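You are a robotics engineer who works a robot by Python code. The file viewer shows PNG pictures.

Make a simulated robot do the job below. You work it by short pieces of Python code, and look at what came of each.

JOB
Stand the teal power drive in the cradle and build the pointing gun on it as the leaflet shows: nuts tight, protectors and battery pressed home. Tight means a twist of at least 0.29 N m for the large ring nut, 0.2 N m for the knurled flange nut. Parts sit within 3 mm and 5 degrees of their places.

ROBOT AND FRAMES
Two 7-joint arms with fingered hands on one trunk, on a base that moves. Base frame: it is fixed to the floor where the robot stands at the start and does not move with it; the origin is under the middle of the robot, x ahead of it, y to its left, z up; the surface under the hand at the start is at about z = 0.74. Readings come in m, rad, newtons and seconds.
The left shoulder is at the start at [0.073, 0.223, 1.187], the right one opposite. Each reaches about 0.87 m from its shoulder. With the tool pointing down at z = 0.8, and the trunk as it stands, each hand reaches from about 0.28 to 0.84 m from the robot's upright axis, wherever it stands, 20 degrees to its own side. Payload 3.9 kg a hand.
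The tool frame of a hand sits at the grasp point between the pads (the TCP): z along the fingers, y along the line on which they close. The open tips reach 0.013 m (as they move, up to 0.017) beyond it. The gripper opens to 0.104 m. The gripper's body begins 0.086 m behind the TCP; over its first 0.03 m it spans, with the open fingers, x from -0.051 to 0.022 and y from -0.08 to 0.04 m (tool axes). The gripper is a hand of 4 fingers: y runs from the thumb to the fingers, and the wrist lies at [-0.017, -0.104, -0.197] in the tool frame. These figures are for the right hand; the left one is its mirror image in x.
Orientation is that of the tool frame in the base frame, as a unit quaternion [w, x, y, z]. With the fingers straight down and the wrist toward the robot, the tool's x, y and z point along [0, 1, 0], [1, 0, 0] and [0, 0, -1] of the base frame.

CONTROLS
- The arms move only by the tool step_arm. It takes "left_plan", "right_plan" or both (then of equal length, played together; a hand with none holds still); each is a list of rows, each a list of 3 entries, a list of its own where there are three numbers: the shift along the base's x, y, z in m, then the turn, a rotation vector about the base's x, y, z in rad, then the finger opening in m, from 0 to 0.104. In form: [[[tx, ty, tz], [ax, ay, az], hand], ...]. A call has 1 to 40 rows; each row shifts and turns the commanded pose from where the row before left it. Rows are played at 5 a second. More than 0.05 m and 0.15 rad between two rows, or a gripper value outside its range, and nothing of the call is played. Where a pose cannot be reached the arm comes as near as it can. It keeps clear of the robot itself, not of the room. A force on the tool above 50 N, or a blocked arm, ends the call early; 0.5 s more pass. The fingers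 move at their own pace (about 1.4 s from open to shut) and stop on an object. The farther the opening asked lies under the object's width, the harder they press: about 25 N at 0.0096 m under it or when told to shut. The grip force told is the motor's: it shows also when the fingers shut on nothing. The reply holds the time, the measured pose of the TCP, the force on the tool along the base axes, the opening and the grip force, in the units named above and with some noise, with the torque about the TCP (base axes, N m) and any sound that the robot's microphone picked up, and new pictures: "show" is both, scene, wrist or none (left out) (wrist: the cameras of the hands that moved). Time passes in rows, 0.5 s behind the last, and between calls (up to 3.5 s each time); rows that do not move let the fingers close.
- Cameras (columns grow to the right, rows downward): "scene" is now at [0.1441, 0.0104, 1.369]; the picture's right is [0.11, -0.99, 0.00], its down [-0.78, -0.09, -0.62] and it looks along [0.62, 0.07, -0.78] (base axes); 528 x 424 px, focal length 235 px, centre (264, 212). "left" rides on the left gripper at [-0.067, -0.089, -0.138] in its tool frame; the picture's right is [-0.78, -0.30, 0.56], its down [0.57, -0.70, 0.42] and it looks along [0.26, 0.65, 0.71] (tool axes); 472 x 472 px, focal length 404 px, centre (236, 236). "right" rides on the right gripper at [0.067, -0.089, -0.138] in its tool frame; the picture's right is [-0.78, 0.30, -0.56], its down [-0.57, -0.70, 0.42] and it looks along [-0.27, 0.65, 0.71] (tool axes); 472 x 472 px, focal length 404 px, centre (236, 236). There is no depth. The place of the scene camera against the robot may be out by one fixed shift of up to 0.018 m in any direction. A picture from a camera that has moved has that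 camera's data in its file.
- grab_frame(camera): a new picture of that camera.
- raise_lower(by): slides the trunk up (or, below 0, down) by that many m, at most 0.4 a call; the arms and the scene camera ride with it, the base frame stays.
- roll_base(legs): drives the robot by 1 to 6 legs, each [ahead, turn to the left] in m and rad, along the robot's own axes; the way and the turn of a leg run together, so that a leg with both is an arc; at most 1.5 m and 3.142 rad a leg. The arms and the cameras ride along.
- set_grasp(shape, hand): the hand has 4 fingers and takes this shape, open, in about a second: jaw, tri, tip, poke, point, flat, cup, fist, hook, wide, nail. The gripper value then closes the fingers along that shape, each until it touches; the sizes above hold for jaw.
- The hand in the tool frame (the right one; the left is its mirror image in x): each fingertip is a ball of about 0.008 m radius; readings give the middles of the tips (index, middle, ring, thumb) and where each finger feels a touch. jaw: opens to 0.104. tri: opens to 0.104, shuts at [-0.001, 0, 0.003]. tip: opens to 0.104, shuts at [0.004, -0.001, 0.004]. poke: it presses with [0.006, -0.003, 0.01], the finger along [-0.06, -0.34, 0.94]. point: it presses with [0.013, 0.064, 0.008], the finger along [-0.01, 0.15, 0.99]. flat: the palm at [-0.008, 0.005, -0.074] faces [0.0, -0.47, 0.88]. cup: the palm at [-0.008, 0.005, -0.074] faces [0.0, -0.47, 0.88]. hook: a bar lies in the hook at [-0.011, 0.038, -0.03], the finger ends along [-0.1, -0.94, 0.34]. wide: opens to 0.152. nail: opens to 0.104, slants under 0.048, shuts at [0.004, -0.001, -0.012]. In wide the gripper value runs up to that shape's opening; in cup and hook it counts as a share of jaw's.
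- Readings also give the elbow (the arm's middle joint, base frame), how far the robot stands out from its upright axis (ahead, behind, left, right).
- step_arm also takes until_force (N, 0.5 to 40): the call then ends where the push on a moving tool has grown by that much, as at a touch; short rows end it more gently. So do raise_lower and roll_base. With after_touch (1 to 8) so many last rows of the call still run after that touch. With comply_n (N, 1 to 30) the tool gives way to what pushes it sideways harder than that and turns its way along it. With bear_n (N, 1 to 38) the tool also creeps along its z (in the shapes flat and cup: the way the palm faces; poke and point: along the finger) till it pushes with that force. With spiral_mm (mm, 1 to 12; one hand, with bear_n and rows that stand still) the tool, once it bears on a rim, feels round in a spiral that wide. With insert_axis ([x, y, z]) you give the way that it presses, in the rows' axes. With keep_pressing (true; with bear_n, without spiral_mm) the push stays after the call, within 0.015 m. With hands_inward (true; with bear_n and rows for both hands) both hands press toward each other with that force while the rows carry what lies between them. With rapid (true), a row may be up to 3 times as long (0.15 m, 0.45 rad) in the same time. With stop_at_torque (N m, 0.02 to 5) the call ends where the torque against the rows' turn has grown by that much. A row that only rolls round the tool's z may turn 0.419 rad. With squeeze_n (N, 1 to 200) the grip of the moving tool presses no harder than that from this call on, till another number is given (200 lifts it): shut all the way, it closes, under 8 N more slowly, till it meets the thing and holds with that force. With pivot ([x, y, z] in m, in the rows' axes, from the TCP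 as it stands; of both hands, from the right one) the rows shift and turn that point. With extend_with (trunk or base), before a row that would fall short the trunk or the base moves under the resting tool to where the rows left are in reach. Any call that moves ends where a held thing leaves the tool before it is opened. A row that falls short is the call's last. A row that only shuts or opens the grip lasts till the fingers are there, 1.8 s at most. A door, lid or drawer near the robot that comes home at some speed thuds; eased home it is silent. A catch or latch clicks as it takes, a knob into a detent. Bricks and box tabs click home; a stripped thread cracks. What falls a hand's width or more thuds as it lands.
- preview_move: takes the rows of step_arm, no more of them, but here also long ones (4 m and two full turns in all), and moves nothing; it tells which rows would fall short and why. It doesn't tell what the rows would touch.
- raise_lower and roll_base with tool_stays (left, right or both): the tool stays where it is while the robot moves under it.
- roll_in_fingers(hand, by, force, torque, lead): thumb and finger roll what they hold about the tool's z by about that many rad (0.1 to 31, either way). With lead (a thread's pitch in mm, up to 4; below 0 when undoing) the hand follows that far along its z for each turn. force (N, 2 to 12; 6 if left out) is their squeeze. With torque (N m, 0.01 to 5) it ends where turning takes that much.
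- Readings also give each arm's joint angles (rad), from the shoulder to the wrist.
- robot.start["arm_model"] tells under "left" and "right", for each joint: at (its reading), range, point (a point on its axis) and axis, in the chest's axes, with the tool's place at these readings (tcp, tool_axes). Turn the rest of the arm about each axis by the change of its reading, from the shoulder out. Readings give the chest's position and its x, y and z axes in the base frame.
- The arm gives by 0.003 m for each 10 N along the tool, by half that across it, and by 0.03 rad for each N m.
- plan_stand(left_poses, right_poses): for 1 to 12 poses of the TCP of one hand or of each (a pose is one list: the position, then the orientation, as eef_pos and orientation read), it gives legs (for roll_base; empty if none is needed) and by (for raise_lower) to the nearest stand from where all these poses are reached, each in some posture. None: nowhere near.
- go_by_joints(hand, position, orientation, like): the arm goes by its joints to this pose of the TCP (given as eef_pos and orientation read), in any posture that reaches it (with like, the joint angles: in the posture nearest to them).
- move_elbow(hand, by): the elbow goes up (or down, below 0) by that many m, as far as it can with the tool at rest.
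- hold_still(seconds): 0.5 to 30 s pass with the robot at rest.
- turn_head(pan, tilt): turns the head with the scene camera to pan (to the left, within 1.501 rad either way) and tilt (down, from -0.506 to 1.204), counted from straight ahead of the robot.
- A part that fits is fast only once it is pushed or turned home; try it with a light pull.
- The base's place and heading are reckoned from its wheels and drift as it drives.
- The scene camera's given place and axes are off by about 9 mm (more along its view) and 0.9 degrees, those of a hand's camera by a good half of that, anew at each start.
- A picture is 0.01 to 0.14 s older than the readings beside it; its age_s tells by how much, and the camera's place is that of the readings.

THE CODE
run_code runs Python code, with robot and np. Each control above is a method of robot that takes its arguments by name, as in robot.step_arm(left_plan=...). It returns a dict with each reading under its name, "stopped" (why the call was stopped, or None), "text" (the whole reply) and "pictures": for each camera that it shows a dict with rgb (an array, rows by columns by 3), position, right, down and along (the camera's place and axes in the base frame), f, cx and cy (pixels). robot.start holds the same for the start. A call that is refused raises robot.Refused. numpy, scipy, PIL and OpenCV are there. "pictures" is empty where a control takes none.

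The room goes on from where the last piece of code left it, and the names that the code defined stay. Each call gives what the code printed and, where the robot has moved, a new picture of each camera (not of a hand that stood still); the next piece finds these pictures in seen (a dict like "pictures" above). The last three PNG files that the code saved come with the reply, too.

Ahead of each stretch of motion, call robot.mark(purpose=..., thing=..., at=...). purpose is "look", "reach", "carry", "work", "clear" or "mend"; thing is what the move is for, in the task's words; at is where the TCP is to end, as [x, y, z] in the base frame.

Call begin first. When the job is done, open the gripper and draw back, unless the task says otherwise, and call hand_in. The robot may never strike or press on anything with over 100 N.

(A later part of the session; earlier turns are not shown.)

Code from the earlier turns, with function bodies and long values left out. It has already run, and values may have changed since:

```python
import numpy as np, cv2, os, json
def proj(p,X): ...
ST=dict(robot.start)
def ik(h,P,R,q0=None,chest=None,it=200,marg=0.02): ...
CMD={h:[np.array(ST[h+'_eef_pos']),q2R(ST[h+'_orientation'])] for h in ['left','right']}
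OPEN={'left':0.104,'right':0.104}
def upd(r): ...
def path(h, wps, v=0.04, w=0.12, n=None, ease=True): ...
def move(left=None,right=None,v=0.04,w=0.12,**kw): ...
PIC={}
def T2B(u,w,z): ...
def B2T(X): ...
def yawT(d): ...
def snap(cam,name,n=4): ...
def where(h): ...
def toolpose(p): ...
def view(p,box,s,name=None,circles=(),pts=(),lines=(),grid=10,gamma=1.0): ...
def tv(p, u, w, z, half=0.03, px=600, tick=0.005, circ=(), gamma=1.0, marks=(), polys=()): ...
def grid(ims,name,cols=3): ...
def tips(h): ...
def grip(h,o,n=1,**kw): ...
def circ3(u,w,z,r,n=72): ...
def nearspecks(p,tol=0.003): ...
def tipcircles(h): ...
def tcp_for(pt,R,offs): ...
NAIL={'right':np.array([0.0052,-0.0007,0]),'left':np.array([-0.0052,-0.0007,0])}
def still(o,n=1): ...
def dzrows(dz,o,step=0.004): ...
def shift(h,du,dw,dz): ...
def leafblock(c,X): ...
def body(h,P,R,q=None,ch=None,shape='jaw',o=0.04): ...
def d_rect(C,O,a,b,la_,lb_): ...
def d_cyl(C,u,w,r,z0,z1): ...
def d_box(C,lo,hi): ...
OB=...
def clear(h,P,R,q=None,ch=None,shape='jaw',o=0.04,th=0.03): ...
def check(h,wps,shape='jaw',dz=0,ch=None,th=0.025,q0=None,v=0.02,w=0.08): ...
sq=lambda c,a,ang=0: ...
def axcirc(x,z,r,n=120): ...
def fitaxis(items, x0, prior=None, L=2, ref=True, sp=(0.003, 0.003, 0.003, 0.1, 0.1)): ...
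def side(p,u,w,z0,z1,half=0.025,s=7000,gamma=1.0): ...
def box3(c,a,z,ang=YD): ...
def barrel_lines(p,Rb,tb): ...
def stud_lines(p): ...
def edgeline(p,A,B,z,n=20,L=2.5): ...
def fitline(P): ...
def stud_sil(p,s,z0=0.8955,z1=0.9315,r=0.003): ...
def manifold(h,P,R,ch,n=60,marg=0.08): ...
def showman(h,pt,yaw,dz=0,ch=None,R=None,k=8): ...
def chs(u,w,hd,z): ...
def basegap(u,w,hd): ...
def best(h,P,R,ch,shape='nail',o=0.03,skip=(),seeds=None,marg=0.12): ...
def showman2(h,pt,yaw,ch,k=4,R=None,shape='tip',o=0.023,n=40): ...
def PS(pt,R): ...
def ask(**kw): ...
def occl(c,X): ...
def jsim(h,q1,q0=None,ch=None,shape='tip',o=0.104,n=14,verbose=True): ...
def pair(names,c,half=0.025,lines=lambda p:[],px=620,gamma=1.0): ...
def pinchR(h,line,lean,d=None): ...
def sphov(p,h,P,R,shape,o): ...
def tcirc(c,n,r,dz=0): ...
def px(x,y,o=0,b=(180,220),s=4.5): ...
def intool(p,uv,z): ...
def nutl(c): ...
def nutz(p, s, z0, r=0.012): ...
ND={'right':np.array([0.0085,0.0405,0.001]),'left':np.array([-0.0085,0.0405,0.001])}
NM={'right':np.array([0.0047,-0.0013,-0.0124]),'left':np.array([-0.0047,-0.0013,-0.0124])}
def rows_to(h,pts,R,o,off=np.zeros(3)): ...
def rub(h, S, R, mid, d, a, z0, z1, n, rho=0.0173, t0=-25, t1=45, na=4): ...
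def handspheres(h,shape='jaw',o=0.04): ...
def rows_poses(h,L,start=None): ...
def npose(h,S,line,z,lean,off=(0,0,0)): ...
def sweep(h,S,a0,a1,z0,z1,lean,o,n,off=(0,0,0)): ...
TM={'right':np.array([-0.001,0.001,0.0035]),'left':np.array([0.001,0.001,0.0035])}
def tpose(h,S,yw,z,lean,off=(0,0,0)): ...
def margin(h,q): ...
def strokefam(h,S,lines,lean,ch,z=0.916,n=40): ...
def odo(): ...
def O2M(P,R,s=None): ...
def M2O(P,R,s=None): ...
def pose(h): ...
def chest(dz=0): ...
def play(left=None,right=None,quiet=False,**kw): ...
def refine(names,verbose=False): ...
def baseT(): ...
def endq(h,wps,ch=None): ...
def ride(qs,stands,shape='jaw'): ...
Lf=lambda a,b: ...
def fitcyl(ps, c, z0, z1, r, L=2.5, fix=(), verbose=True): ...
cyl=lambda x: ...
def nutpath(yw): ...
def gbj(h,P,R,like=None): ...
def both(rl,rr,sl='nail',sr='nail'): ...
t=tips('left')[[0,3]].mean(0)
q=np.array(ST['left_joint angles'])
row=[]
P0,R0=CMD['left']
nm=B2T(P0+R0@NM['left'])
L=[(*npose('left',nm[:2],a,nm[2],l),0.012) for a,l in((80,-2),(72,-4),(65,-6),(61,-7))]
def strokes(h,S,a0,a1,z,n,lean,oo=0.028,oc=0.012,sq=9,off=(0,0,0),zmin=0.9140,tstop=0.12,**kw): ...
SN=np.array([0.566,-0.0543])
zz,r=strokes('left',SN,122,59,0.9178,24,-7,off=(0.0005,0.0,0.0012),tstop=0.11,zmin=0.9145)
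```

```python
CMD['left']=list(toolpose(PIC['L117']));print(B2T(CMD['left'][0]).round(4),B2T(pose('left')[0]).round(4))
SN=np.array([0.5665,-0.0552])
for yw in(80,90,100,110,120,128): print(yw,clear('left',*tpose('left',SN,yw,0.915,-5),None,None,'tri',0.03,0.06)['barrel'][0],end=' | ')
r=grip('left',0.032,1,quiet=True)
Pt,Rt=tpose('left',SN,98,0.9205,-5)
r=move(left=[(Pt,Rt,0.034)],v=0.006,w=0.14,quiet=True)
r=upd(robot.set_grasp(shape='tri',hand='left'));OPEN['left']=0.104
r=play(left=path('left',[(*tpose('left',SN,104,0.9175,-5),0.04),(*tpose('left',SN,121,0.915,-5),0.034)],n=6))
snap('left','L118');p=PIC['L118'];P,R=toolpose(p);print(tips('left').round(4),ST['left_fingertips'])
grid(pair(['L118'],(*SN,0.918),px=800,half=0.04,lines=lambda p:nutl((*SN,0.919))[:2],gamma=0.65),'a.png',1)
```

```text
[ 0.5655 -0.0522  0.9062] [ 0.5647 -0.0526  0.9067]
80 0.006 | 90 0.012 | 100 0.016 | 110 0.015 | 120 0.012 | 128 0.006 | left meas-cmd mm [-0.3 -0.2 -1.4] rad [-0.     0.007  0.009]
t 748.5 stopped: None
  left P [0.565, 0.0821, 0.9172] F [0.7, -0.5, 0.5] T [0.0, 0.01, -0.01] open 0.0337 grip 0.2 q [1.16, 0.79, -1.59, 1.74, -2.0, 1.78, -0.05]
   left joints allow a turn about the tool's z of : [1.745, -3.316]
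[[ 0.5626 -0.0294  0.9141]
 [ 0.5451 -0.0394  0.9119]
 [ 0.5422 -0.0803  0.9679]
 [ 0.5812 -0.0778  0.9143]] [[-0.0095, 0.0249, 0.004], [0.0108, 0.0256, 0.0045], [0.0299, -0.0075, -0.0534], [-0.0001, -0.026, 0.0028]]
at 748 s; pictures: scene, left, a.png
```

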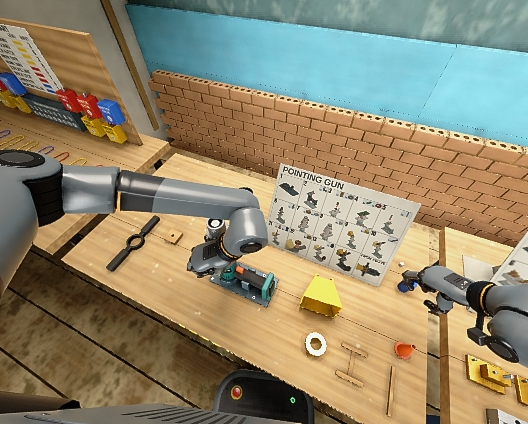

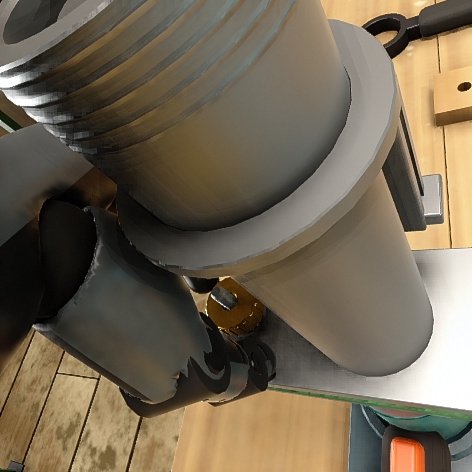

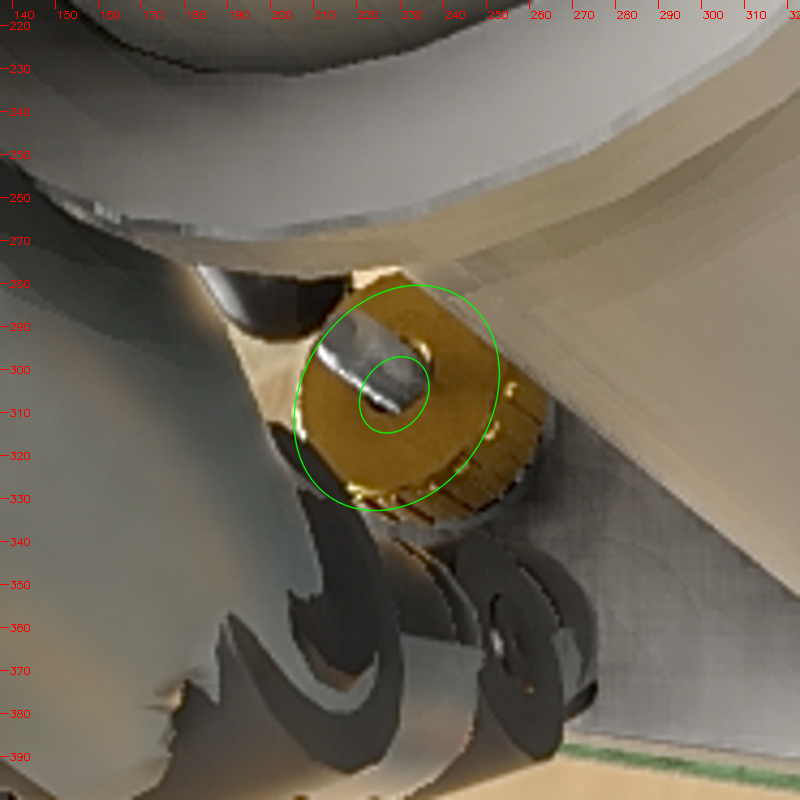

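```python
OFF=np.array([-0.0004,0.0008,0.0012])
L=[(*tpose('left',SN,121,0.915,-5,OFF),0.028)]
r=play(left=rows_poses('left',L)+still(0.0,4),squeeze_n=25);print(tips('left').round(4))
L=[(*tpose('left',SN,a,0.915,-5,OFF),0.0) for a in np.linspace(121,82,9)[1:]]
r=play(left=rows_poses('left',L),stop_at_torque=0.27);where('left');print(tips('left').round(4))
snap('left','L119')
grid(pair(['L119'],(*SN,0.918),px=700,half=0.04,gamma=0.65),'a.png',1)
```

```text
left meas-cmd mm [ 0.  -1.7 -2. ] rad [-0.     0.007  0.007]
t 750.4 stopped: None
  left P [0.5647, 0.0812, 0.9178] F [0.3, -0.1, 0.4] T [0.01, 0.02, -0.01] open 0.0153 grip 17.3 q [1.16, 0.79, -1.59, 1.74, -2.0, 1.78, -0.05]
   left_mean force : [-0.26, -0.13, 0.18]
   left_touch : [[-0.0065, 0.0112, 0.0038], [0.0084, 0.0098, 0.004], None, [-0.0004, -0.0118, 0.0034]]
   right_mean force : [0.09, -0.12, -0.08]
   left joints allow a turn about the tool's z of : [1.745, -3.316]
[[ 0.5655 -0.0387  0.9148]
 [ 0.5501 -0.0503  0.9146]
 [ 0.5415 -0.081   0.9764]
 [ 0.5741 -0.071   0.9156]]
left meas-cmd mm [-1.2 -0.5 -0.1] rad [0.005 0.001 0.013]
t 753.1 stopped: None
  left P [0.5631, 0.0817, 0.9197] F [-1.6, -0.7, -0.2] T [-0.01, 0.02, 0.16] open 0.0136 grip 25.4 q [1.28, 0.89, -1.77, 2.02, -2.3, 1.61, -0.42]
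   left_touch : [[-0.0045, 0.0131, 0.0041], [0.0069, 0.0079, 0.0034], None, [-0.0022, -0.0092, 0.0018]]
   left joints allow a turn about the tool's z of : [1.047, -4.014]
left T [ 0.5654 -0.0557  0.9197] yaw 82.7 z-axis [ 0.086 -0.006 -0.996]
[[ 0.5756 -0.0397  0.9164]
 [ 0.5564 -0.0437  0.9158]
 [ 0.5294 -0.0556  0.9818]
 [ 0.5656 -0.0716  0.9179]]
at 753 s; pictures: scene, left, a.png
```

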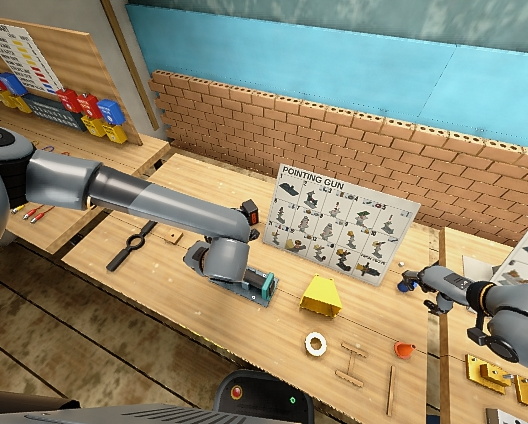

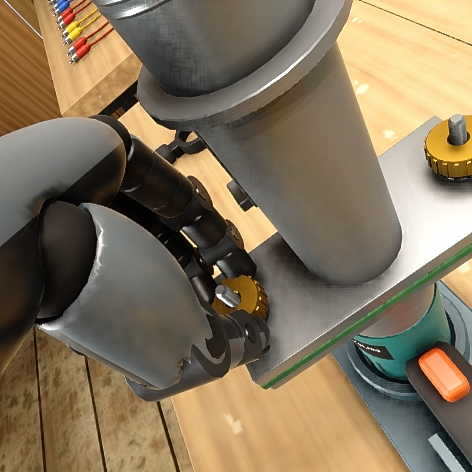

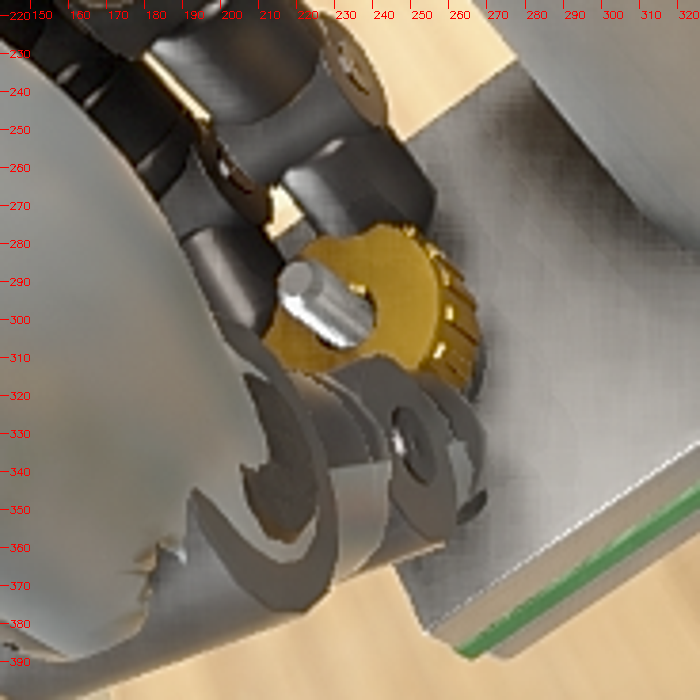

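```python
import inspect
print(SN,OFF)
print(where('left')); print(tips('left'))
print(OPEN)
```

```text
[ 0.5665 -0.0552] [-0.0004  0.0008  0.0012]
left T [ 0.5654 -0.0557  0.9197] yaw 82.7 z-axis [ 0.086 -0.006 -0.996]
None
[[ 0.57561072 -0.03967038  0.91637644]
 [ 0.5564253  -0.04367706  0.91584169]
 [ 0.52940247 -0.05559487  0.98182648]
 [ 0.56563325 -0.07157402  0.9179089 ]]
{'left': 0.0, 'right': 0.03}
at 753 s; pictures: none, as the robot has not moved
```

```python
robot.mark(purpose='work',thing='knurled flange nut',at=T2B(0.5665,-0.0552,0.918).tolist())
OFF=np.array([-0.0004,0.0008,0.0003])
P,R=CMD['left']
L=[(P,R,0.016),(P,R,0.030)]+[(*tpose('left',SN,a,0.915,-5,OFF),0.032) for a in np.linspace(83,121,6)[1:]]
r=play(left=rows_poses('left',L))
where('left'); print(tips('left'))
L=[(*tpose('left',SN,121,0.915,-5,OFF),0.028)]
r=play(left=rows_poses('left',L)+still(0.0,7),squeeze_n=25)
where('left'); print(tips('left'))
print(r['text'][:1500])
```

```text
left meas-cmd mm [-1.  -0.8 -0.2] rad [0.005 0.    0.009]
t 755.5 stopped: None
  left P [0.5637, 0.0821, 0.9187] F [-0.5, 0.1, 0.2] T [-0.03, 0.01, 0.0] open 0.0324 grip 0.1 q [1.16, 0.8, -1.59, 1.75, -2.0, 1.78, -0.04]
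   left joints allow a turn about the tool's z of : [1.745, -3.316]
left T [ 0.5661 -0.0555  0.9187] yaw 121.5 z-axis [ 0.075  0.05  -0.996]
[[ 0.56139747 -0.03052084  0.91609018]
 [ 0.54413675 -0.04051114  0.91338252]
 [ 0.53998399 -0.08059401  0.96979261]
 [ 0.5780308  -0.07545434  0.91568601]]
left meas-cmd mm [-0.6 -0.9 -0.5] rad [ 0.003 -0.     0.009]
t 758.2 stopped: None
  left P [0.5641, 0.082, 0.9184] F [0.8, 0.0, 0.0] T [-0.02, 0.01, 0.12] open 0.0143 grip 24.9 q [1.16, 0.8, -1.59, 1.75, -2.0, 1.78, -0.04]
   left_mean force : [0.02, 0.07, 0.01]
   left_touch : [[-0.0059, 0.0109, 0.0027], [0.0067, 0.0105, 0.0044], None, [0.0002, -0.0103, 0.0016]]
   right_mean force : [-0.01, -0.04, -0.04]
   left joints allow a turn about the tool's z of : [1.745, -3.316]
left T [ 0.5664 -0.0557  0.9184] yaw 121.5 z-axis [ 0.075  0.048 -0.996]
[[ 0.56602344 -0.03854612  0.91528195]
 [ 0.55048785 -0.05100409  0.91390546]
 [ 0.53802894 -0.07824291  0.97941762]
 [ 0.57494821 -0.07037876  0.91632679]]
clock: 758.2
left_eef_pos: [0.5641, 0.082, 0.9184]
left_orientation: [0.041, -0.385, 0.922, 0.018]
left_contact_force: [0.8, 0.0, 0.0]
left_mean force: [0.02, 0.07, 0.01]
left_wrist_torque: [-0.02, 0.01, 0.12]
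left_opening: 0.0143
left_gripper_force: 24.9
left_shape: tri
left_fingertips: [[-0.0083, 0.0148, 0.0039], [0.0115, 0.0123, 0.0035], [0.0304, -0.0043, -0.064], [0.0006, -0.017, 0.002]]
left_touch: [[-0.0059, 0.0109, 0.0027], [0.0067, 0.0105, 0.0044], -, [0.0002, -0.0103, 0.0016]]
left_joint angles: [1.162, 0.796, -1.592, 1.747, -2.002, 1.78, -0.042]
left_elbow: [0.4031, 0.204, 1.2696]
right_eef_pos: [0.8349, -0.3807, 0.8999]
right_orientation: [0.001, 0.245, 0.97, 0.002]
right_contact_force: [0.2, -0.3, 0.3]
right_mean force: [-0.01, -0.04, -0.04]
right_wrist_torque: [0.01, 0.0, -0.05]
right_opening: 0.0302
right_gripper_force: 0.1
right_shape: nail
right_fingertips: [[0.009, 0.0222, -0.0121], [-0.0108, -0.0031, -0.0449], [-0.0301, -0.0064, -0.0534], [0.001, -0.0237, -0.0133]]
right_joint angles: [-0.492, 1.524, -0.34, 2.138, 0.874, -0.276, 0.229]
right_elbow: [0.6108, -0.6932, 1.3053]
left joints allow a turn about the tool's z of: [1.745, -3.316]
trunk travel left (down, up): [-0.78, 0.16]
robot x, y, heading: [0.307, -0.2763, 0.566]
stands out: [0.502, 0.241, 0.431, 0.58]
chest position: [0.3095, -0.2797, 1.3273]
chest axes: [[0.8456, 0.5338, -0.0003], [-0.5338, 0.8456, 0.0002], [0.0003, 0.0, 1.0]]
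head pan, tilt: [0.11, 0.902]
at 758 s; pictures: scene, left
```

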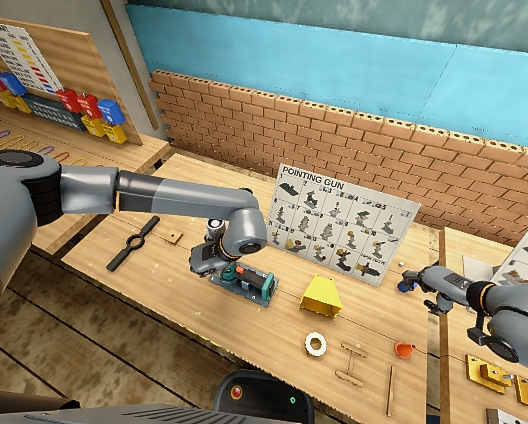

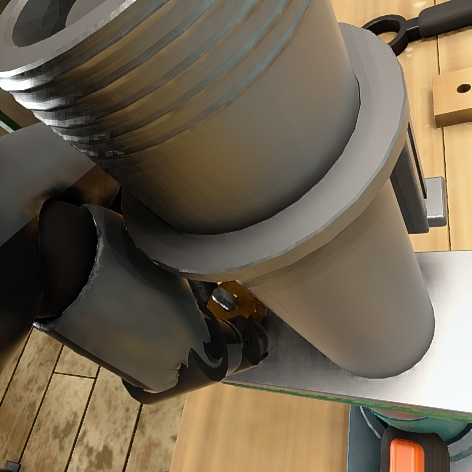

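```python
L=[(*tpose('left',SN,a,0.915,-5,OFF),0.0) for a in np.linspace(121,82,11)[1:]]
r=play(left=rows_poses('left',L),stop_at_torque=0.22)
where('left'); print(tips('left'))
print(r['text'][:700])
```

```text
left meas-cmd mm [-3.6 -2.8  0.2] rad [0.003 0.003 0.017]
t 760.5 stopped: None
  left P [0.5607, 0.0794, 0.9191] F [-3.7, 0.0, 0.4] T [0.05, 0.02, 0.25] open 0.0131 grip 25.6 q [1.28, 0.89, -1.77, 2.02, -2.3, 1.61, -0.42]
   left_touch : [[-0.0079, 0.0127, 0.0038], [0.0068, 0.0068, 0.0007], None, [-0.002, -0.0089, 0.0011]]
   left joints allow a turn about the tool's z of : [1.047, -4.014]
left T [ 0.5625 -0.0574  0.9191] yaw 83.0 z-axis [ 0.084 -0.007 -0.996]
[[ 0.57274184 -0.04009667  0.91532061]
 [ 0.55190602 -0.05032879  0.91715155]
 [ 0.52704063 -0.0567236   0.98013368]
 [ 0.56158512 -0.07096906  0.91721624]]
clock: 760.5
left_eef_pos: [0.5607, 0.0794, 0.9191]
left_orientation: [0.042, -0.059, 0.997, 0.004]
left_contact_force: [-3.7, 0.0, 0.4]
left_wrist_torque: [0.05, 0.02, 0.25]
left_opening: 0.0131
left_gripper_force: 25.6
left_shape: tri
left_fingertips: [[-0.0077, 0.0184, 0.0045], [0.0115, 0.0057, 0.001], [0.03, -0.0035, -0.0638], [-0.0006, -0.0136, 0.0019]]
left_touch: [[-0.0079, 0.0127, 0.0038], [0.0068, 0.0068, 0.0007], -, [-0.002, -0.0089, 0.0011]]
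left_joint angles: [1.283, 0.892, -1.768, 2.018, -2.297, 1.609, -0.415]
left_elbow: [0.3917, 0.2158, 1.3065]
right_eef_pos: [0.8344, -0.3806, 0.9003]
right_orientation: [0.001, 0.245, 0.97, 0.002]
right_contact_force: [0.1, 0.0, 0.6]
right_wri
at 761 s; pictures: scene, left
```

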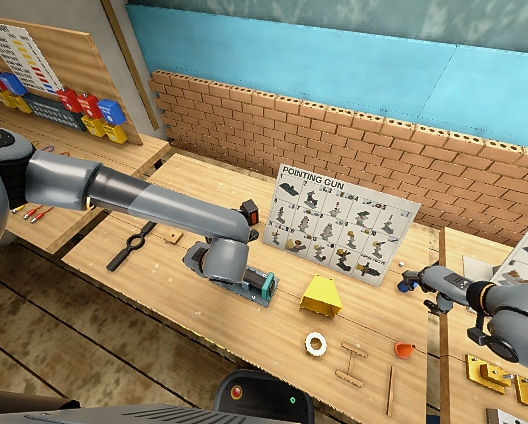

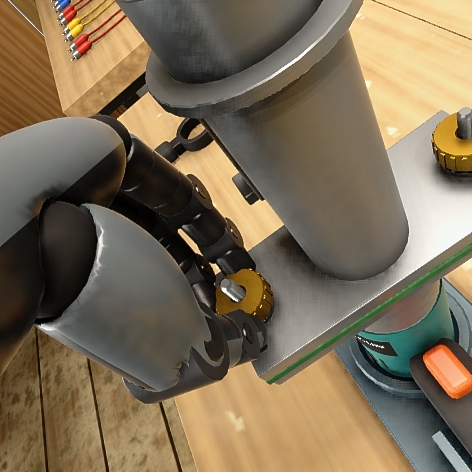

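```python
T=[]
for i in range(4):
    r=robot.hold_still(seconds=0.5); upd(r)
    T.append(r['left_wrist_torque']+r['left_contact_force'])
    print(r['left_wrist_torque'],r['left_contact_force'],r['left_eef_pos'],r['left_opening'],r['left_gripper_force'])
print(np.mean(T,0))
where('left'); print(tips('left'))
```

```text
[0.07, 0.0, 0.28] [-2.6, -0.3, -0.1] [0.5607, 0.0795, 0.9191] 0.0131 24.6
[0.09, -0.01, 0.26] [-3.0, -1.5, -0.7] [0.5607, 0.0794, 0.9193] 0.0128 25.2
[0.08, 0.01, 0.26] [-2.8, -0.7, 0.1] [0.5607, 0.0794, 0.9193] 0.0128 24.9
[0.09, 0.0, 0.24] [-3.0, -0.4, 0.4] [0.5607, 0.0794, 0.9193] 0.0128 25.2
[ 0.0825  0.      0.26   -2.85   -0.725  -0.075 ]
left T [ 0.5625 -0.0574  0.9193] yaw 82.9 z-axis [ 0.085 -0.003 -0.996]
[[ 0.57277618 -0.0401004   0.91559757]
 [ 0.55260835 -0.04896716  0.91602094]
 [ 0.52699678 -0.05690381  0.98030987]
 [ 0.56156171 -0.07095969  0.91736102]]
at 763 s; pictures: scene
```

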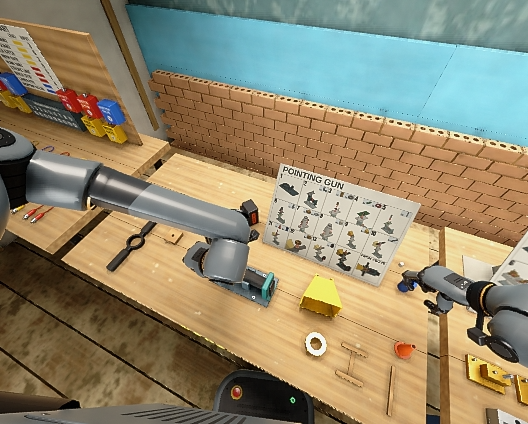

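```python
print(OB)
print(list(PIC.keys())[-30:])
from PIL import Image
ims=[PIC[k]['rgb'] for k in ['R103','R105','R93','L61']]
im=np.vstack([np.hstack(ims[:2]),np.hstack(ims[2:])])
Image.fromarray(im).resize((1888,1888),Image.LANCZOS).save('leaf4.png')
```

```text
<lambda> (x)
{'leaf': <function <lambda> at 0x7f99670bb420>, 'prop': <function <lambda> at 0x7f99670bb380>, 'leaf2': <function <lambda> at 0x7f99670bb1a0>, 'table2': <function <lambda> at 0x7f9967035f80>, 'sleeve': <function <lambda> at 0x7f99672a5260>, 'nozzle': <function <lambda> at 0x7f9967035e40>, 'hopper': <function <lambda> at 0x7f99670bb060>, 'ringnut': <function <lambda> at 0x7f99670baf20>, 'batt': <function <lambda> at 0x7f99670bb2e0>, 'drive': <function <lambda> at 0x7f99670bade0>, 'barrel': <function <lambda> at 0x7f99670c9080>, 'cap1': <function <lambda> at 0x7f99672a6c00>, 'tray': <function <lambda> at 0x7f9967036980>, 'cap2': <function <lambda> at 0x7f99670c9300>, 'cradle': <function <lambda> at 0x7f99672a6fc0>}
['R97', 'R98', 'R99', 'S99', 'R100', 'R101', 'R102', 'S103', 'L103', 'R103', 'R104', 'L104', 'S104', 'L105', 'R105', 'L106', 'L107', 'L108', 'L109', 'S109', 'L110', 'L111', 'L112', 'L113', 'L114', 'L115', 'L116', 'L117', 'L118', 'L119']
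at 763 s; pictures: leaf4.png
```

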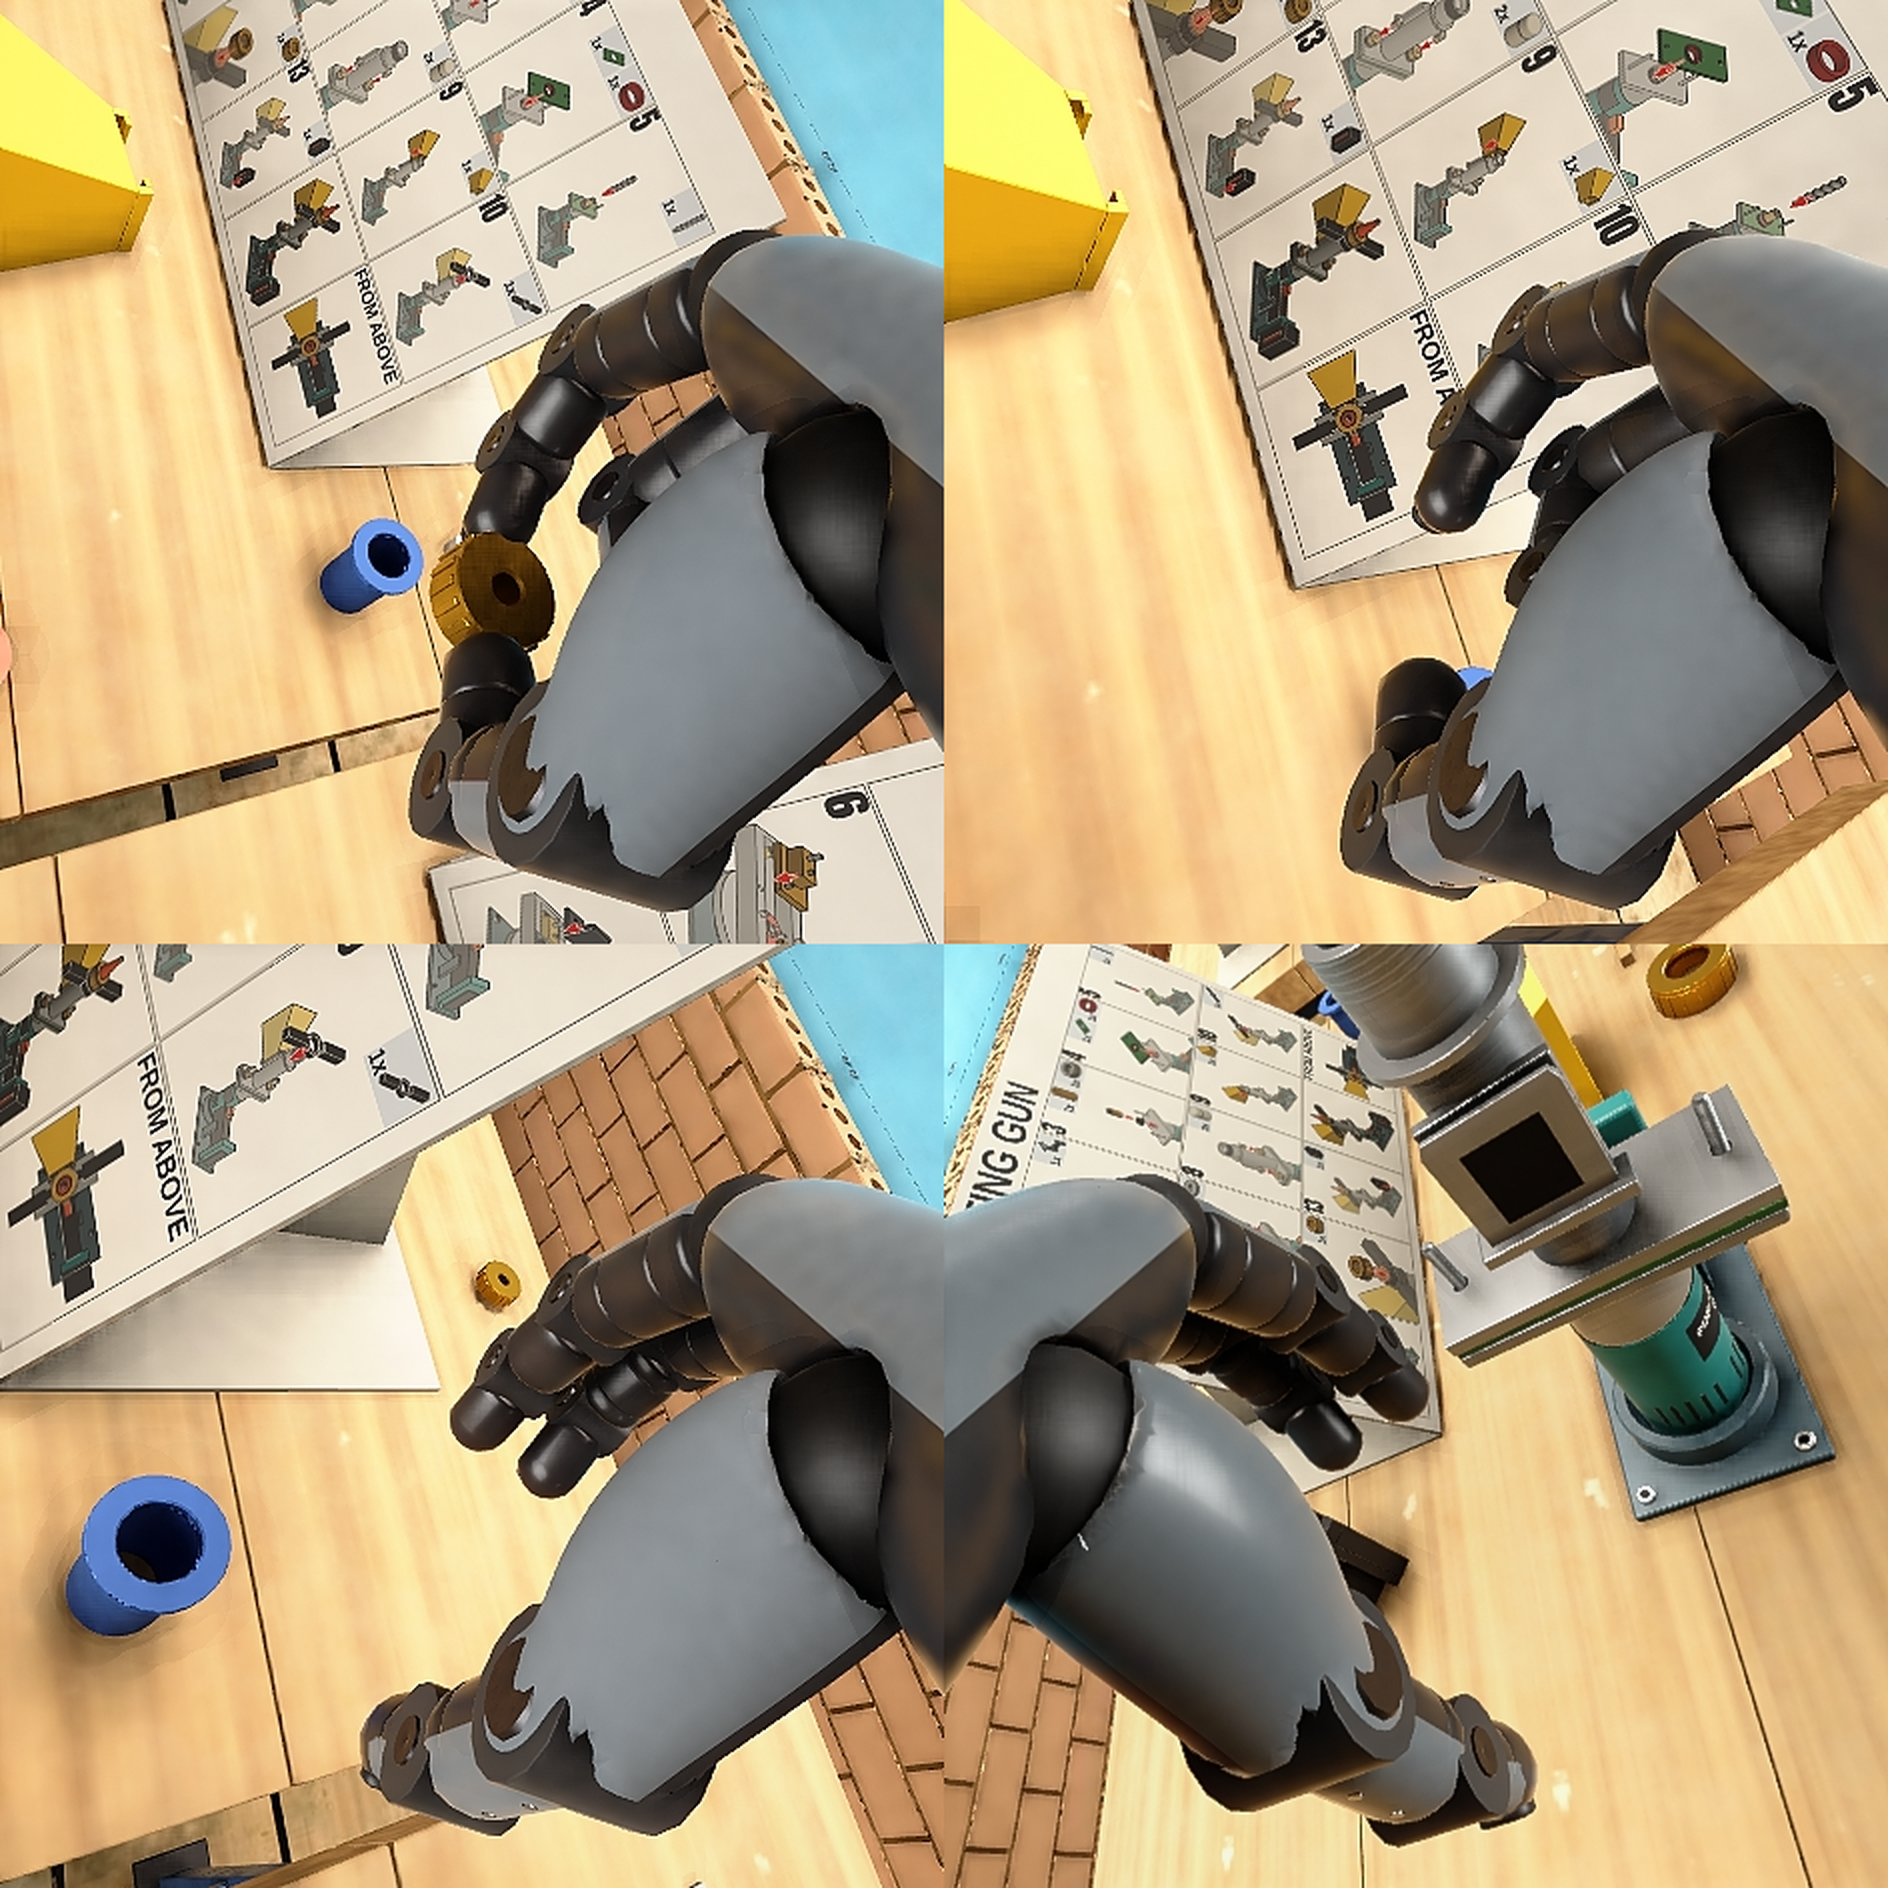

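```python
snap('scene','S120')
print(type(tv(PIC['S120'],0.59,0.345,0.752,half=0.16,px=800,tick=0.02)))
names=[k for k in PIC if k.startswith('S')]
print(names)
# which pictures show the handle best
def vis(X,pre='LRS'):
    out=[]
    for k,p in PIC.items():
        if k[0] not in pre: continue
        try:
            uv=proj(p,np.array(X))
        except Exception as e: continue
        d=(np.array(X)-np.array(p['position']))@np.array(p['along'])
        H,W=p['rgb'].shape[:2]
        uv=np.ravel(uv)
        if d>0 and 10<uv[0]<W-10 and 10<uv[1]<H-10: out.append((k,round(p['f']/d/1000,2),np.round(uv).tolist()))
    return sorted(out,key=lambda x:-x[1])
print(vis(T2B(0.59,0.345,0.752))[:14])
print(PIC['S120'].keys())
```

```text
<class 'numpy.ndarray'>
['S0', 'S1', 'S2', 'S3', 'S4', 'S5', 'S12', 'S15', 'S16', 'S24', 'S33', 'S57', 'S60', 'S66', 'S92', 'S93', 'S94', 'S99', 'S103', 'S104', 'S109', 'S120']
[('L0', np.float64(0.9), [178.0, 436.0]), ('L6', np.float64(0.89), [86.0, 292.0]), ('L7', np.float64(0.89), [85.0, 291.0]), ('L9', np.float64(0.87), [87.0, 282.0]), ('L118', np.float64(0.87), [387.0, 23.0]), ('L10', np.float64(0.85), [128.0, 324.0]), ('L8', np.float64(0.84), [110.0, 302.0]), ('L8b', np.float64(0.84), [110.0, 302.0]), ('L11', np.float64(0.83), [140.0, 332.0]), ('R84_3', np.float64(0.83), [144.0, 25.0]), ('R84_4', np.float64(0.83), [141.0, 23.0]), ('R84_0', np.float64(0.82), [150.0, 31.0]), ('R84_1', np.float64(0.82), [148.0, 28.0]), ('R84_2', np.float64(0.82), [146.0, 28.0])]
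dict_keys(['position', 'right', 'down', 'along', 'f', 'cx', 'cy', 'age_s', 'rgb', 'cam', 'name', 'st', 'stand', 'd', 'c0', 'M0'])
at 763 s; pictures: none, as the robot has not moved
```

```python
ims=[tv(PIC[k],0.59,0.345,0.752,half=0.16,px=620,tick=0.02) for k in ['S120','S0','L6','L10','L8','S3']]
grid(ims,'handle.png')
```

```text
at 763 s; pictures: handle.png
```

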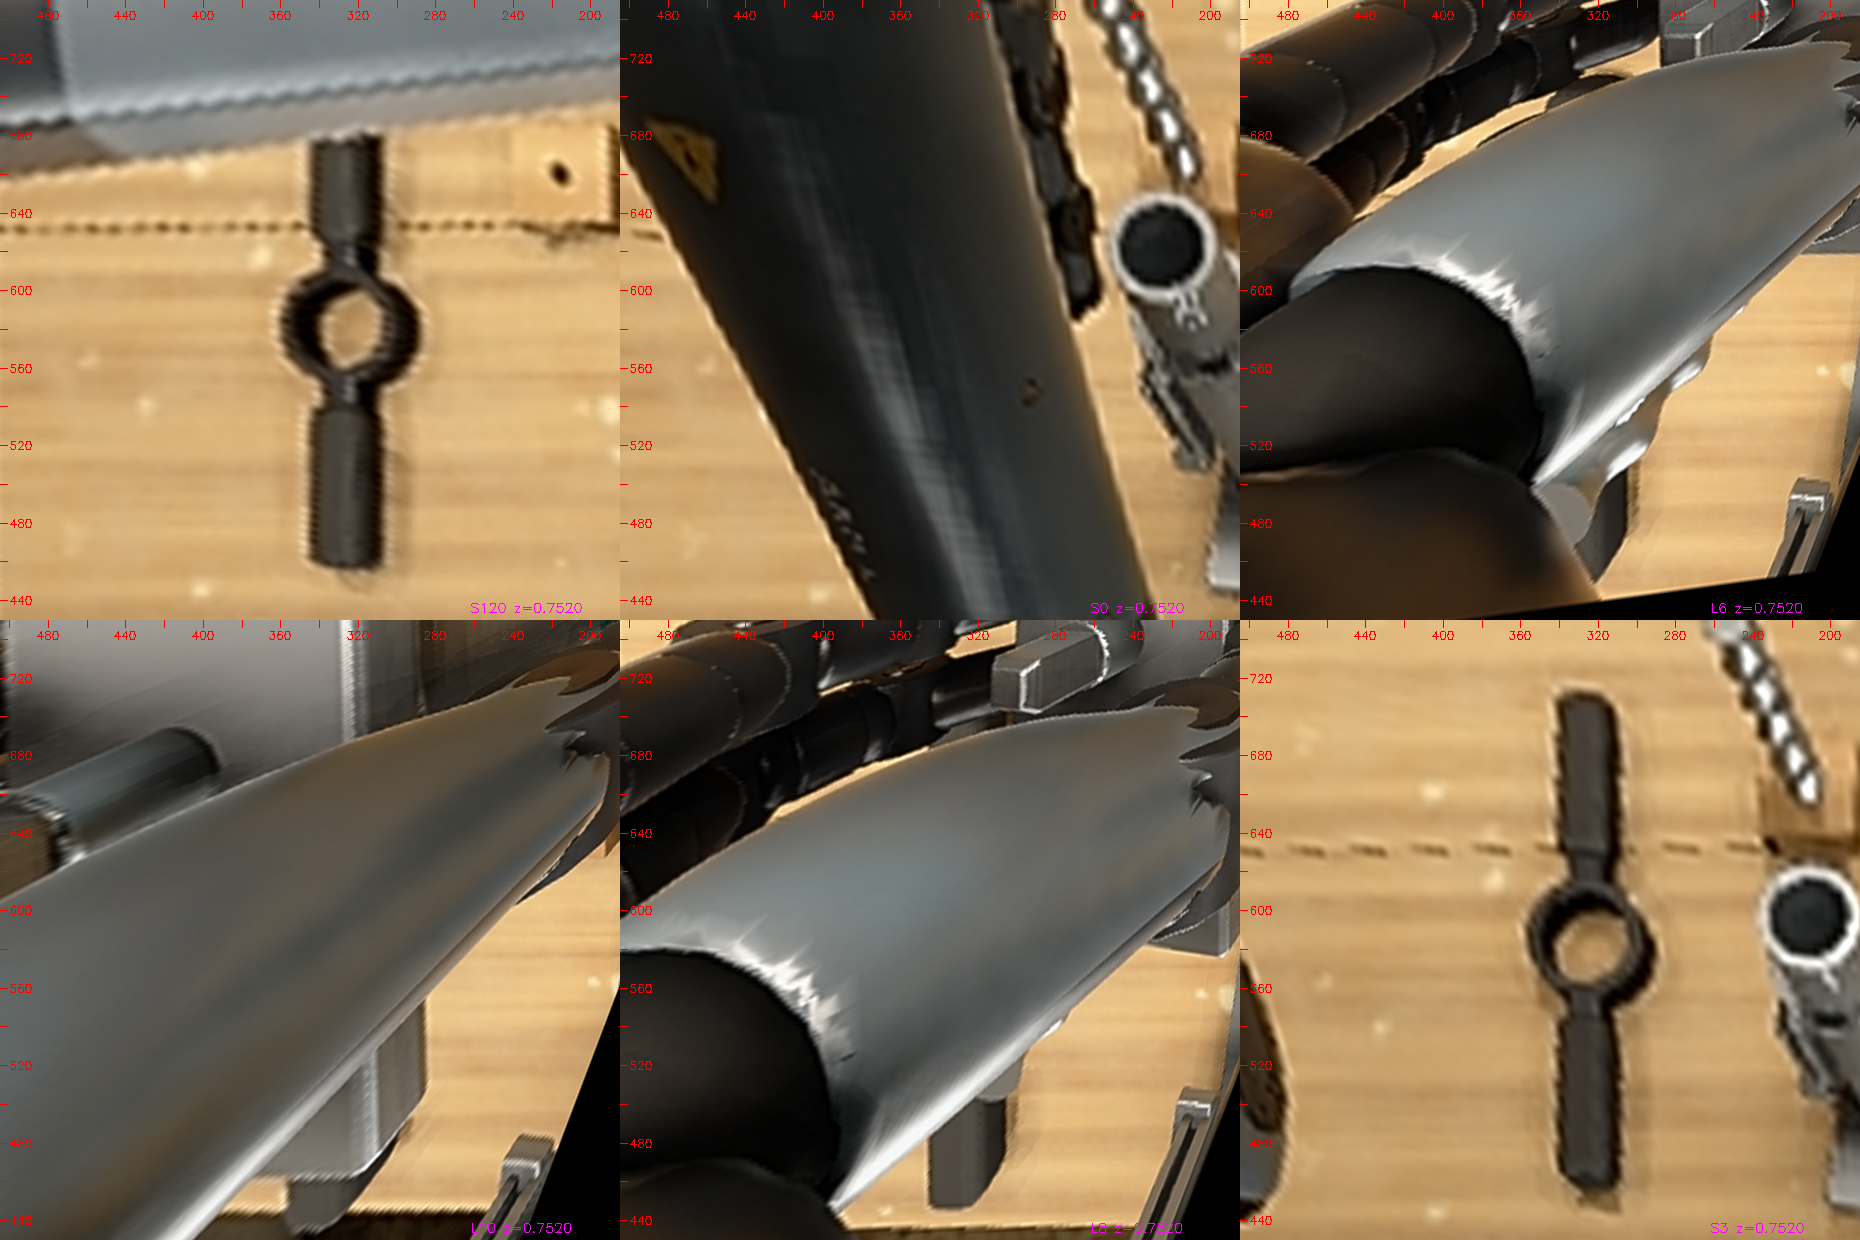

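```python
P,R=CMD['left']; Pm,Rm=pose('left')
print(B2T(P),B2T(Pm))
wl=[(P+[0,0,0.0],R,0.032),(P+np.array([0,0,0.04]),R,0.034),(T2B(0.51,-0.02,0.985),yawT(88),0.045),(T2B(0.50,0.14,0.96),yawT(90),0.06),(T2B(0.52,0.27,0.88),yawT(90),0.06)]
print(check('left',wl,'tri'))
print(CMD['right'][0], where('right'))
R48=yawT(48)
C2=np.array([0.8995,-0.580])
print(NAIL,NM,ND,TM)
```

```text
[ 0.56664525 -0.05548646  0.91887384] [ 0.56249685 -0.05738413  0.9193    ]
left ik 0.0002 q [1.19, 1.42, -1.91, 1.58, -2.25, 0.96, -1.02] clear {'drive': (0.003, [0.559, -0.03, 0.915]), 'barrel': (0.007, [0.582, -0.019, 0.93])}
(np.float64(0.00019995035720708282), {'drive': (0.003, [0.559, -0.03, 0.915]), 'barrel': (0.007, [0.582, -0.019, 0.93])})
right T [ 0.7183 -0.5696  0.9003] yaw 47.8 z-axis [ 0.004  0.003 -1.   ]
[ 0.83391114 -0.38426363  0.9       ] None
{'right': array([ 0.0052, -0.0007,  0.    ]), 'left': array([-0.0052, -0.0007,  0.    ])} {'right': array([ 0.0047, -0.0013, -0.0124]), 'left': array([-0.0047, -0.0013, -0.0124])} {'right': array([0.0085, 0.0405, 0.001 ]), 'left': array([-0.0085,  0.0405,  0.001 ])} {'right': array([-0.001 ,  0.001 ,  0.0035]), 'left': array([0.001 , 0.001 , 0.0035])}
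at 763 s; pictures: none, as the robot has not moved
```

```python
R48=yawT(48)
Pc=tcp_for(T2B(C2[0],C2[1],0.7499),R48,NM['right']); print(B2T(Pc))
wr=[(T2B(0.80,-0.60,0.895),R48,0.03),(T2B(0.885,-0.607,0.86),R48,0.028),(Pc+np.array([0,0,0.035]),R48,0.028)]
print(check('right',wr,'nail'))
```

```text
[ 1.01524753 -0.35376381  0.7375    ]
right ik 0.0664 q [0.92, 0.29, -0.89, 0.27, 1.66, -0.54, -0.85] clear {'leaf': (-0.046, [0.92, -0.505, 0.981]), 'prop': (-0.026, [0.899, -0.393, 0.92])}
(np.float64(0.06641414249780049), {'leaf': (-0.046, [0.92, -0.505, 0.981]), 'prop': (-0.026, [0.899, -0.393, 0.92])})
at 763 s; pictures: none, as the robot has not moved
```

```python
Pc=tcp_for((C2[0],C2[1],0.7499),R48,NM['right']); print(B2T(Pc))
wr=[(T2B(0.80,-0.60,0.895),R48,0.03),(T2B(0.885,-0.607,0.86),R48,0.028),(Pc+np.array([0,0,0.035]),R48,0.028)]
print(check('right',wr,'nail'))
print(check('right',wr+[(Pc,R48,0.028)],'nail'))
```

```text
[ 0.90386265 -0.58217883  0.7375    ]
right ik 0.0001 q [0.4, 0.92, -0.71, 1.04, 1.69, -0.57, -0.86] clear {'cap2': (0.023, [0.889, -0.599, 0.784])}
(np.float64(0.00012926509624521375), {'cap2': (0.023, [0.889, -0.599, 0.784])})
right ik 0.0001 q [0.45, 0.78, -0.66, 0.79, 1.76, -0.61, -1.07] clear {'cap2': (0.006, [0.889, -0.599, 0.758]), 'sleeve': (0.02, [0.869, -0.621, 0.798])}
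(np.float64(0.00012593489614110023), {'cap2': (0.006, [0.889, -0.599, 0.758]), 'sleeve': (0.02, [0.869, -0.621, 0.798])})
at 763 s; pictures: none, as the robot has not moved
```

```python
robot.mark(purpose='clear',thing='knurled flange nut',at=T2B(0.5665,-0.0552,0.96).tolist())
P,R=CMD['left']
r=play(left=still(0.018,1)+still(0.031,2)+dzrows(0.04,0.033,step=0.01),quiet=True)
where('left')
robot.mark(purpose='reach',thing='white protector',at=(Pc+np.array([0,0,0.035])).tolist())
wl=[(T2B(0.51,-0.02,0.985),yawT(88),0.045),(T2B(0.50,0.14,0.96),yawT(90),0.06),(T2B(0.52,0.27,0.88),yawT(90),0.06)]
r=move(left=wl,right=wr,v=0.035)
where('left');where('right')
snap('right','R121');snap('left','L121');snap('scene','S121')
pair(['R121'],(C2[0],C2[1],0.756),half=0.025,lines=lambda p:[circ3(C2[0],C2[1],0.7565,0.0064),circ3(C2[0],C2[1],0.741,0.0064)])
```

```text
left T [ 0.5659 -0.0567  0.9591] yaw 82.4 z-axis [ 0.086 -0.006 -0.996]
left meas-cmd mm [-1.5 -1.5  2. ] rad [-0.002 -0.002  0.008]
right meas-cmd mm [-1.1  0.6  0.5] rad [ 0.003 -0.003 -0.003]
t 768.2 stopped: None
  left P [0.4398, 0.3857, 0.882] F [-0.1, 0.3, 0.3] T [0.0, 0.02, 0.03] open 0.0593 grip 0.0 q [1.19, 1.43, -1.91, 1.59, -2.25, 0.96, -1.01]
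  right P [1.0164, -0.3481, 0.773] F [0.0, 0.7, 0.2] T [0.0, -0.02, 0.02] open 0.0277 grip 0.2 q [0.38, 0.92, -0.7, 1.06, 1.68, -0.56, -0.86]
   left joints allow a turn about the tool's z of : [2.793, -6.283]
   right joints allow a turn about the tool's z of : [0.0, -0.349]
left T [0.5182 0.2689 0.882 ] yaw 90.4 z-axis [ 0.002 -0.002 -1.   ]
right T [ 0.903  -0.5813  0.773 ] yaw 47.8 z-axis [ 0.004  0.003 -1.   ]
at 768 s; pictures: scene, right, left
```

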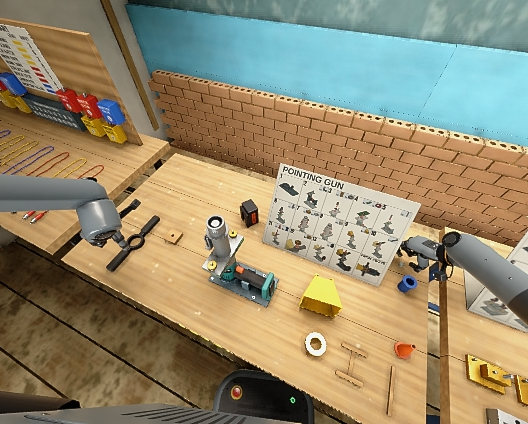

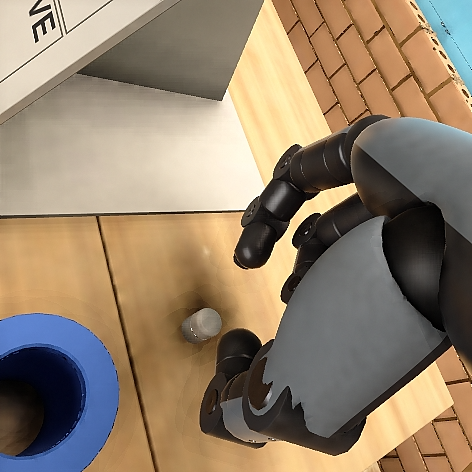

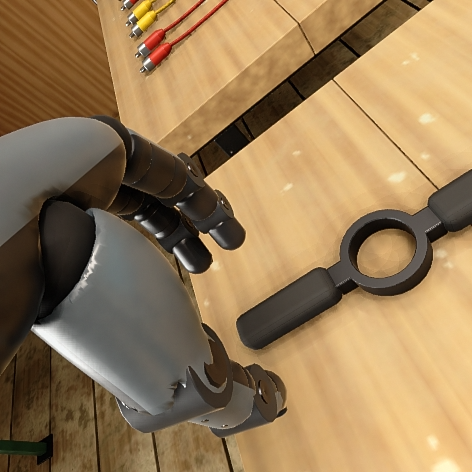

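```python
out=pair(['R121'],(C2[0],C2[1],0.752),half=0.025,lines=lambda p:[circ3(C2[0],C2[1],0.7565,0.0064),circ3(C2[0],C2[1],0.741,0.0064)])
print(type(out), getattr(out,'shape',None))
ims=[tv(PIC['R121'],C2[0],C2[1],z,half=0.02,px=600,circ=[(C2[0],C2[1],0.0064)]) for z in (0.7565,0.741)]
ims.append(np.array(Image.fromarray(out).resize((600,600))) if out is not None and not isinstance(out,list) else ims[0])
grid(ims,'c2.png')
```

```text
<class 'list'> None
at 768 s; pictures: c2.png
```

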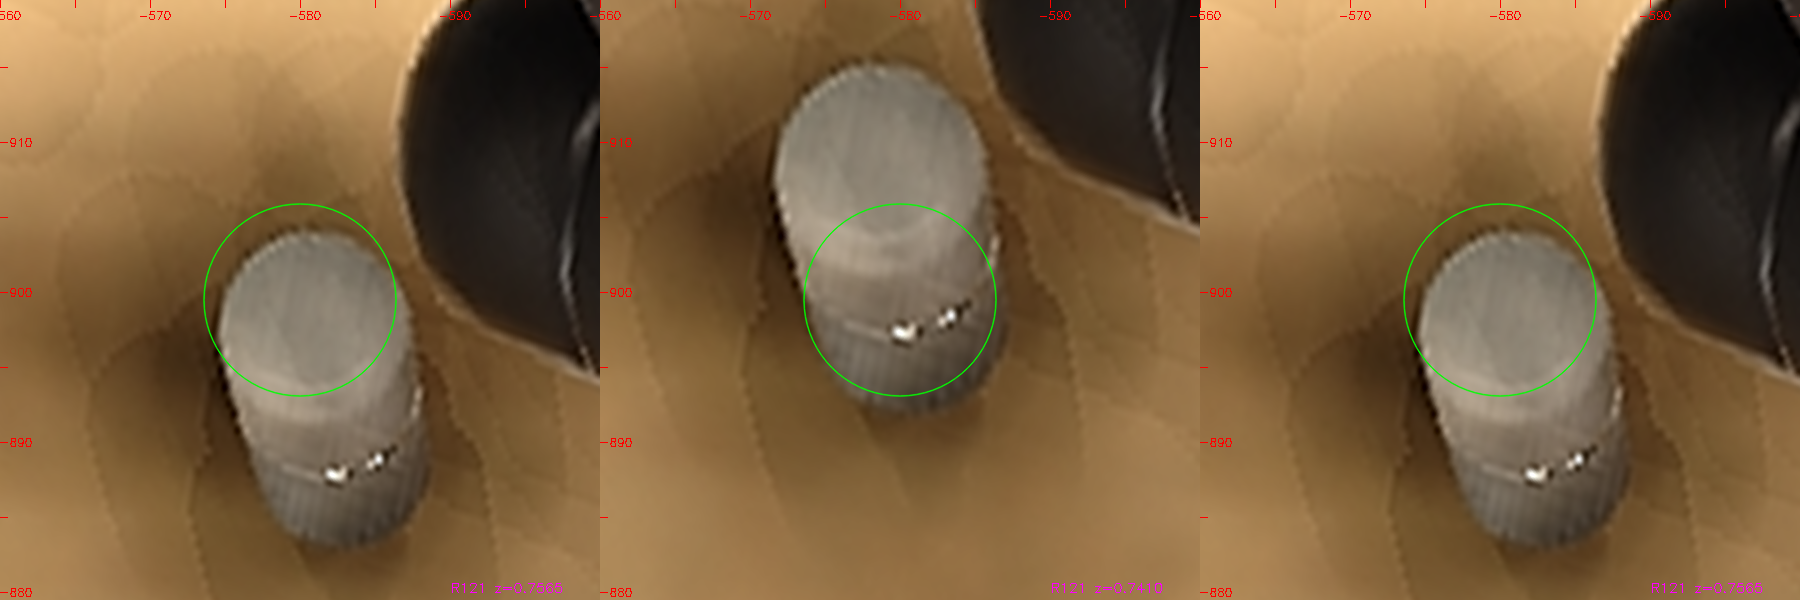

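```python
C2=np.array([0.8981,-0.5808])
Pc=tcp_for((C2[0],C2[1],0.7499),R48,NM['right'])
robot.mark(purpose='reach',thing='white protector',at=Pc.tolist())
r=move(right=[(Pc+np.array([0,0,0.012]),R48,0.028),(Pc,R48,0.028)],v=0.008,quiet=True)
where('right'); print(tips('right')); print(r['right_contact_force'])
snap('right','R122')
```

```text
right T [ 0.9016 -0.5814  0.7379] yaw 47.8 z-axis [ 0.004  0.003 -1.   ]
[[ 0.90829814 -0.56027555  0.75077924]
 [ 0.90785958 -0.59110412  0.78419805]
 [ 0.91942695 -0.60647723  0.79130039]
 [ 0.88603908 -0.59826481  0.7507997 ]]
[0.6, 0.7, 0.2]
at 770 s; pictures: scene, right
```

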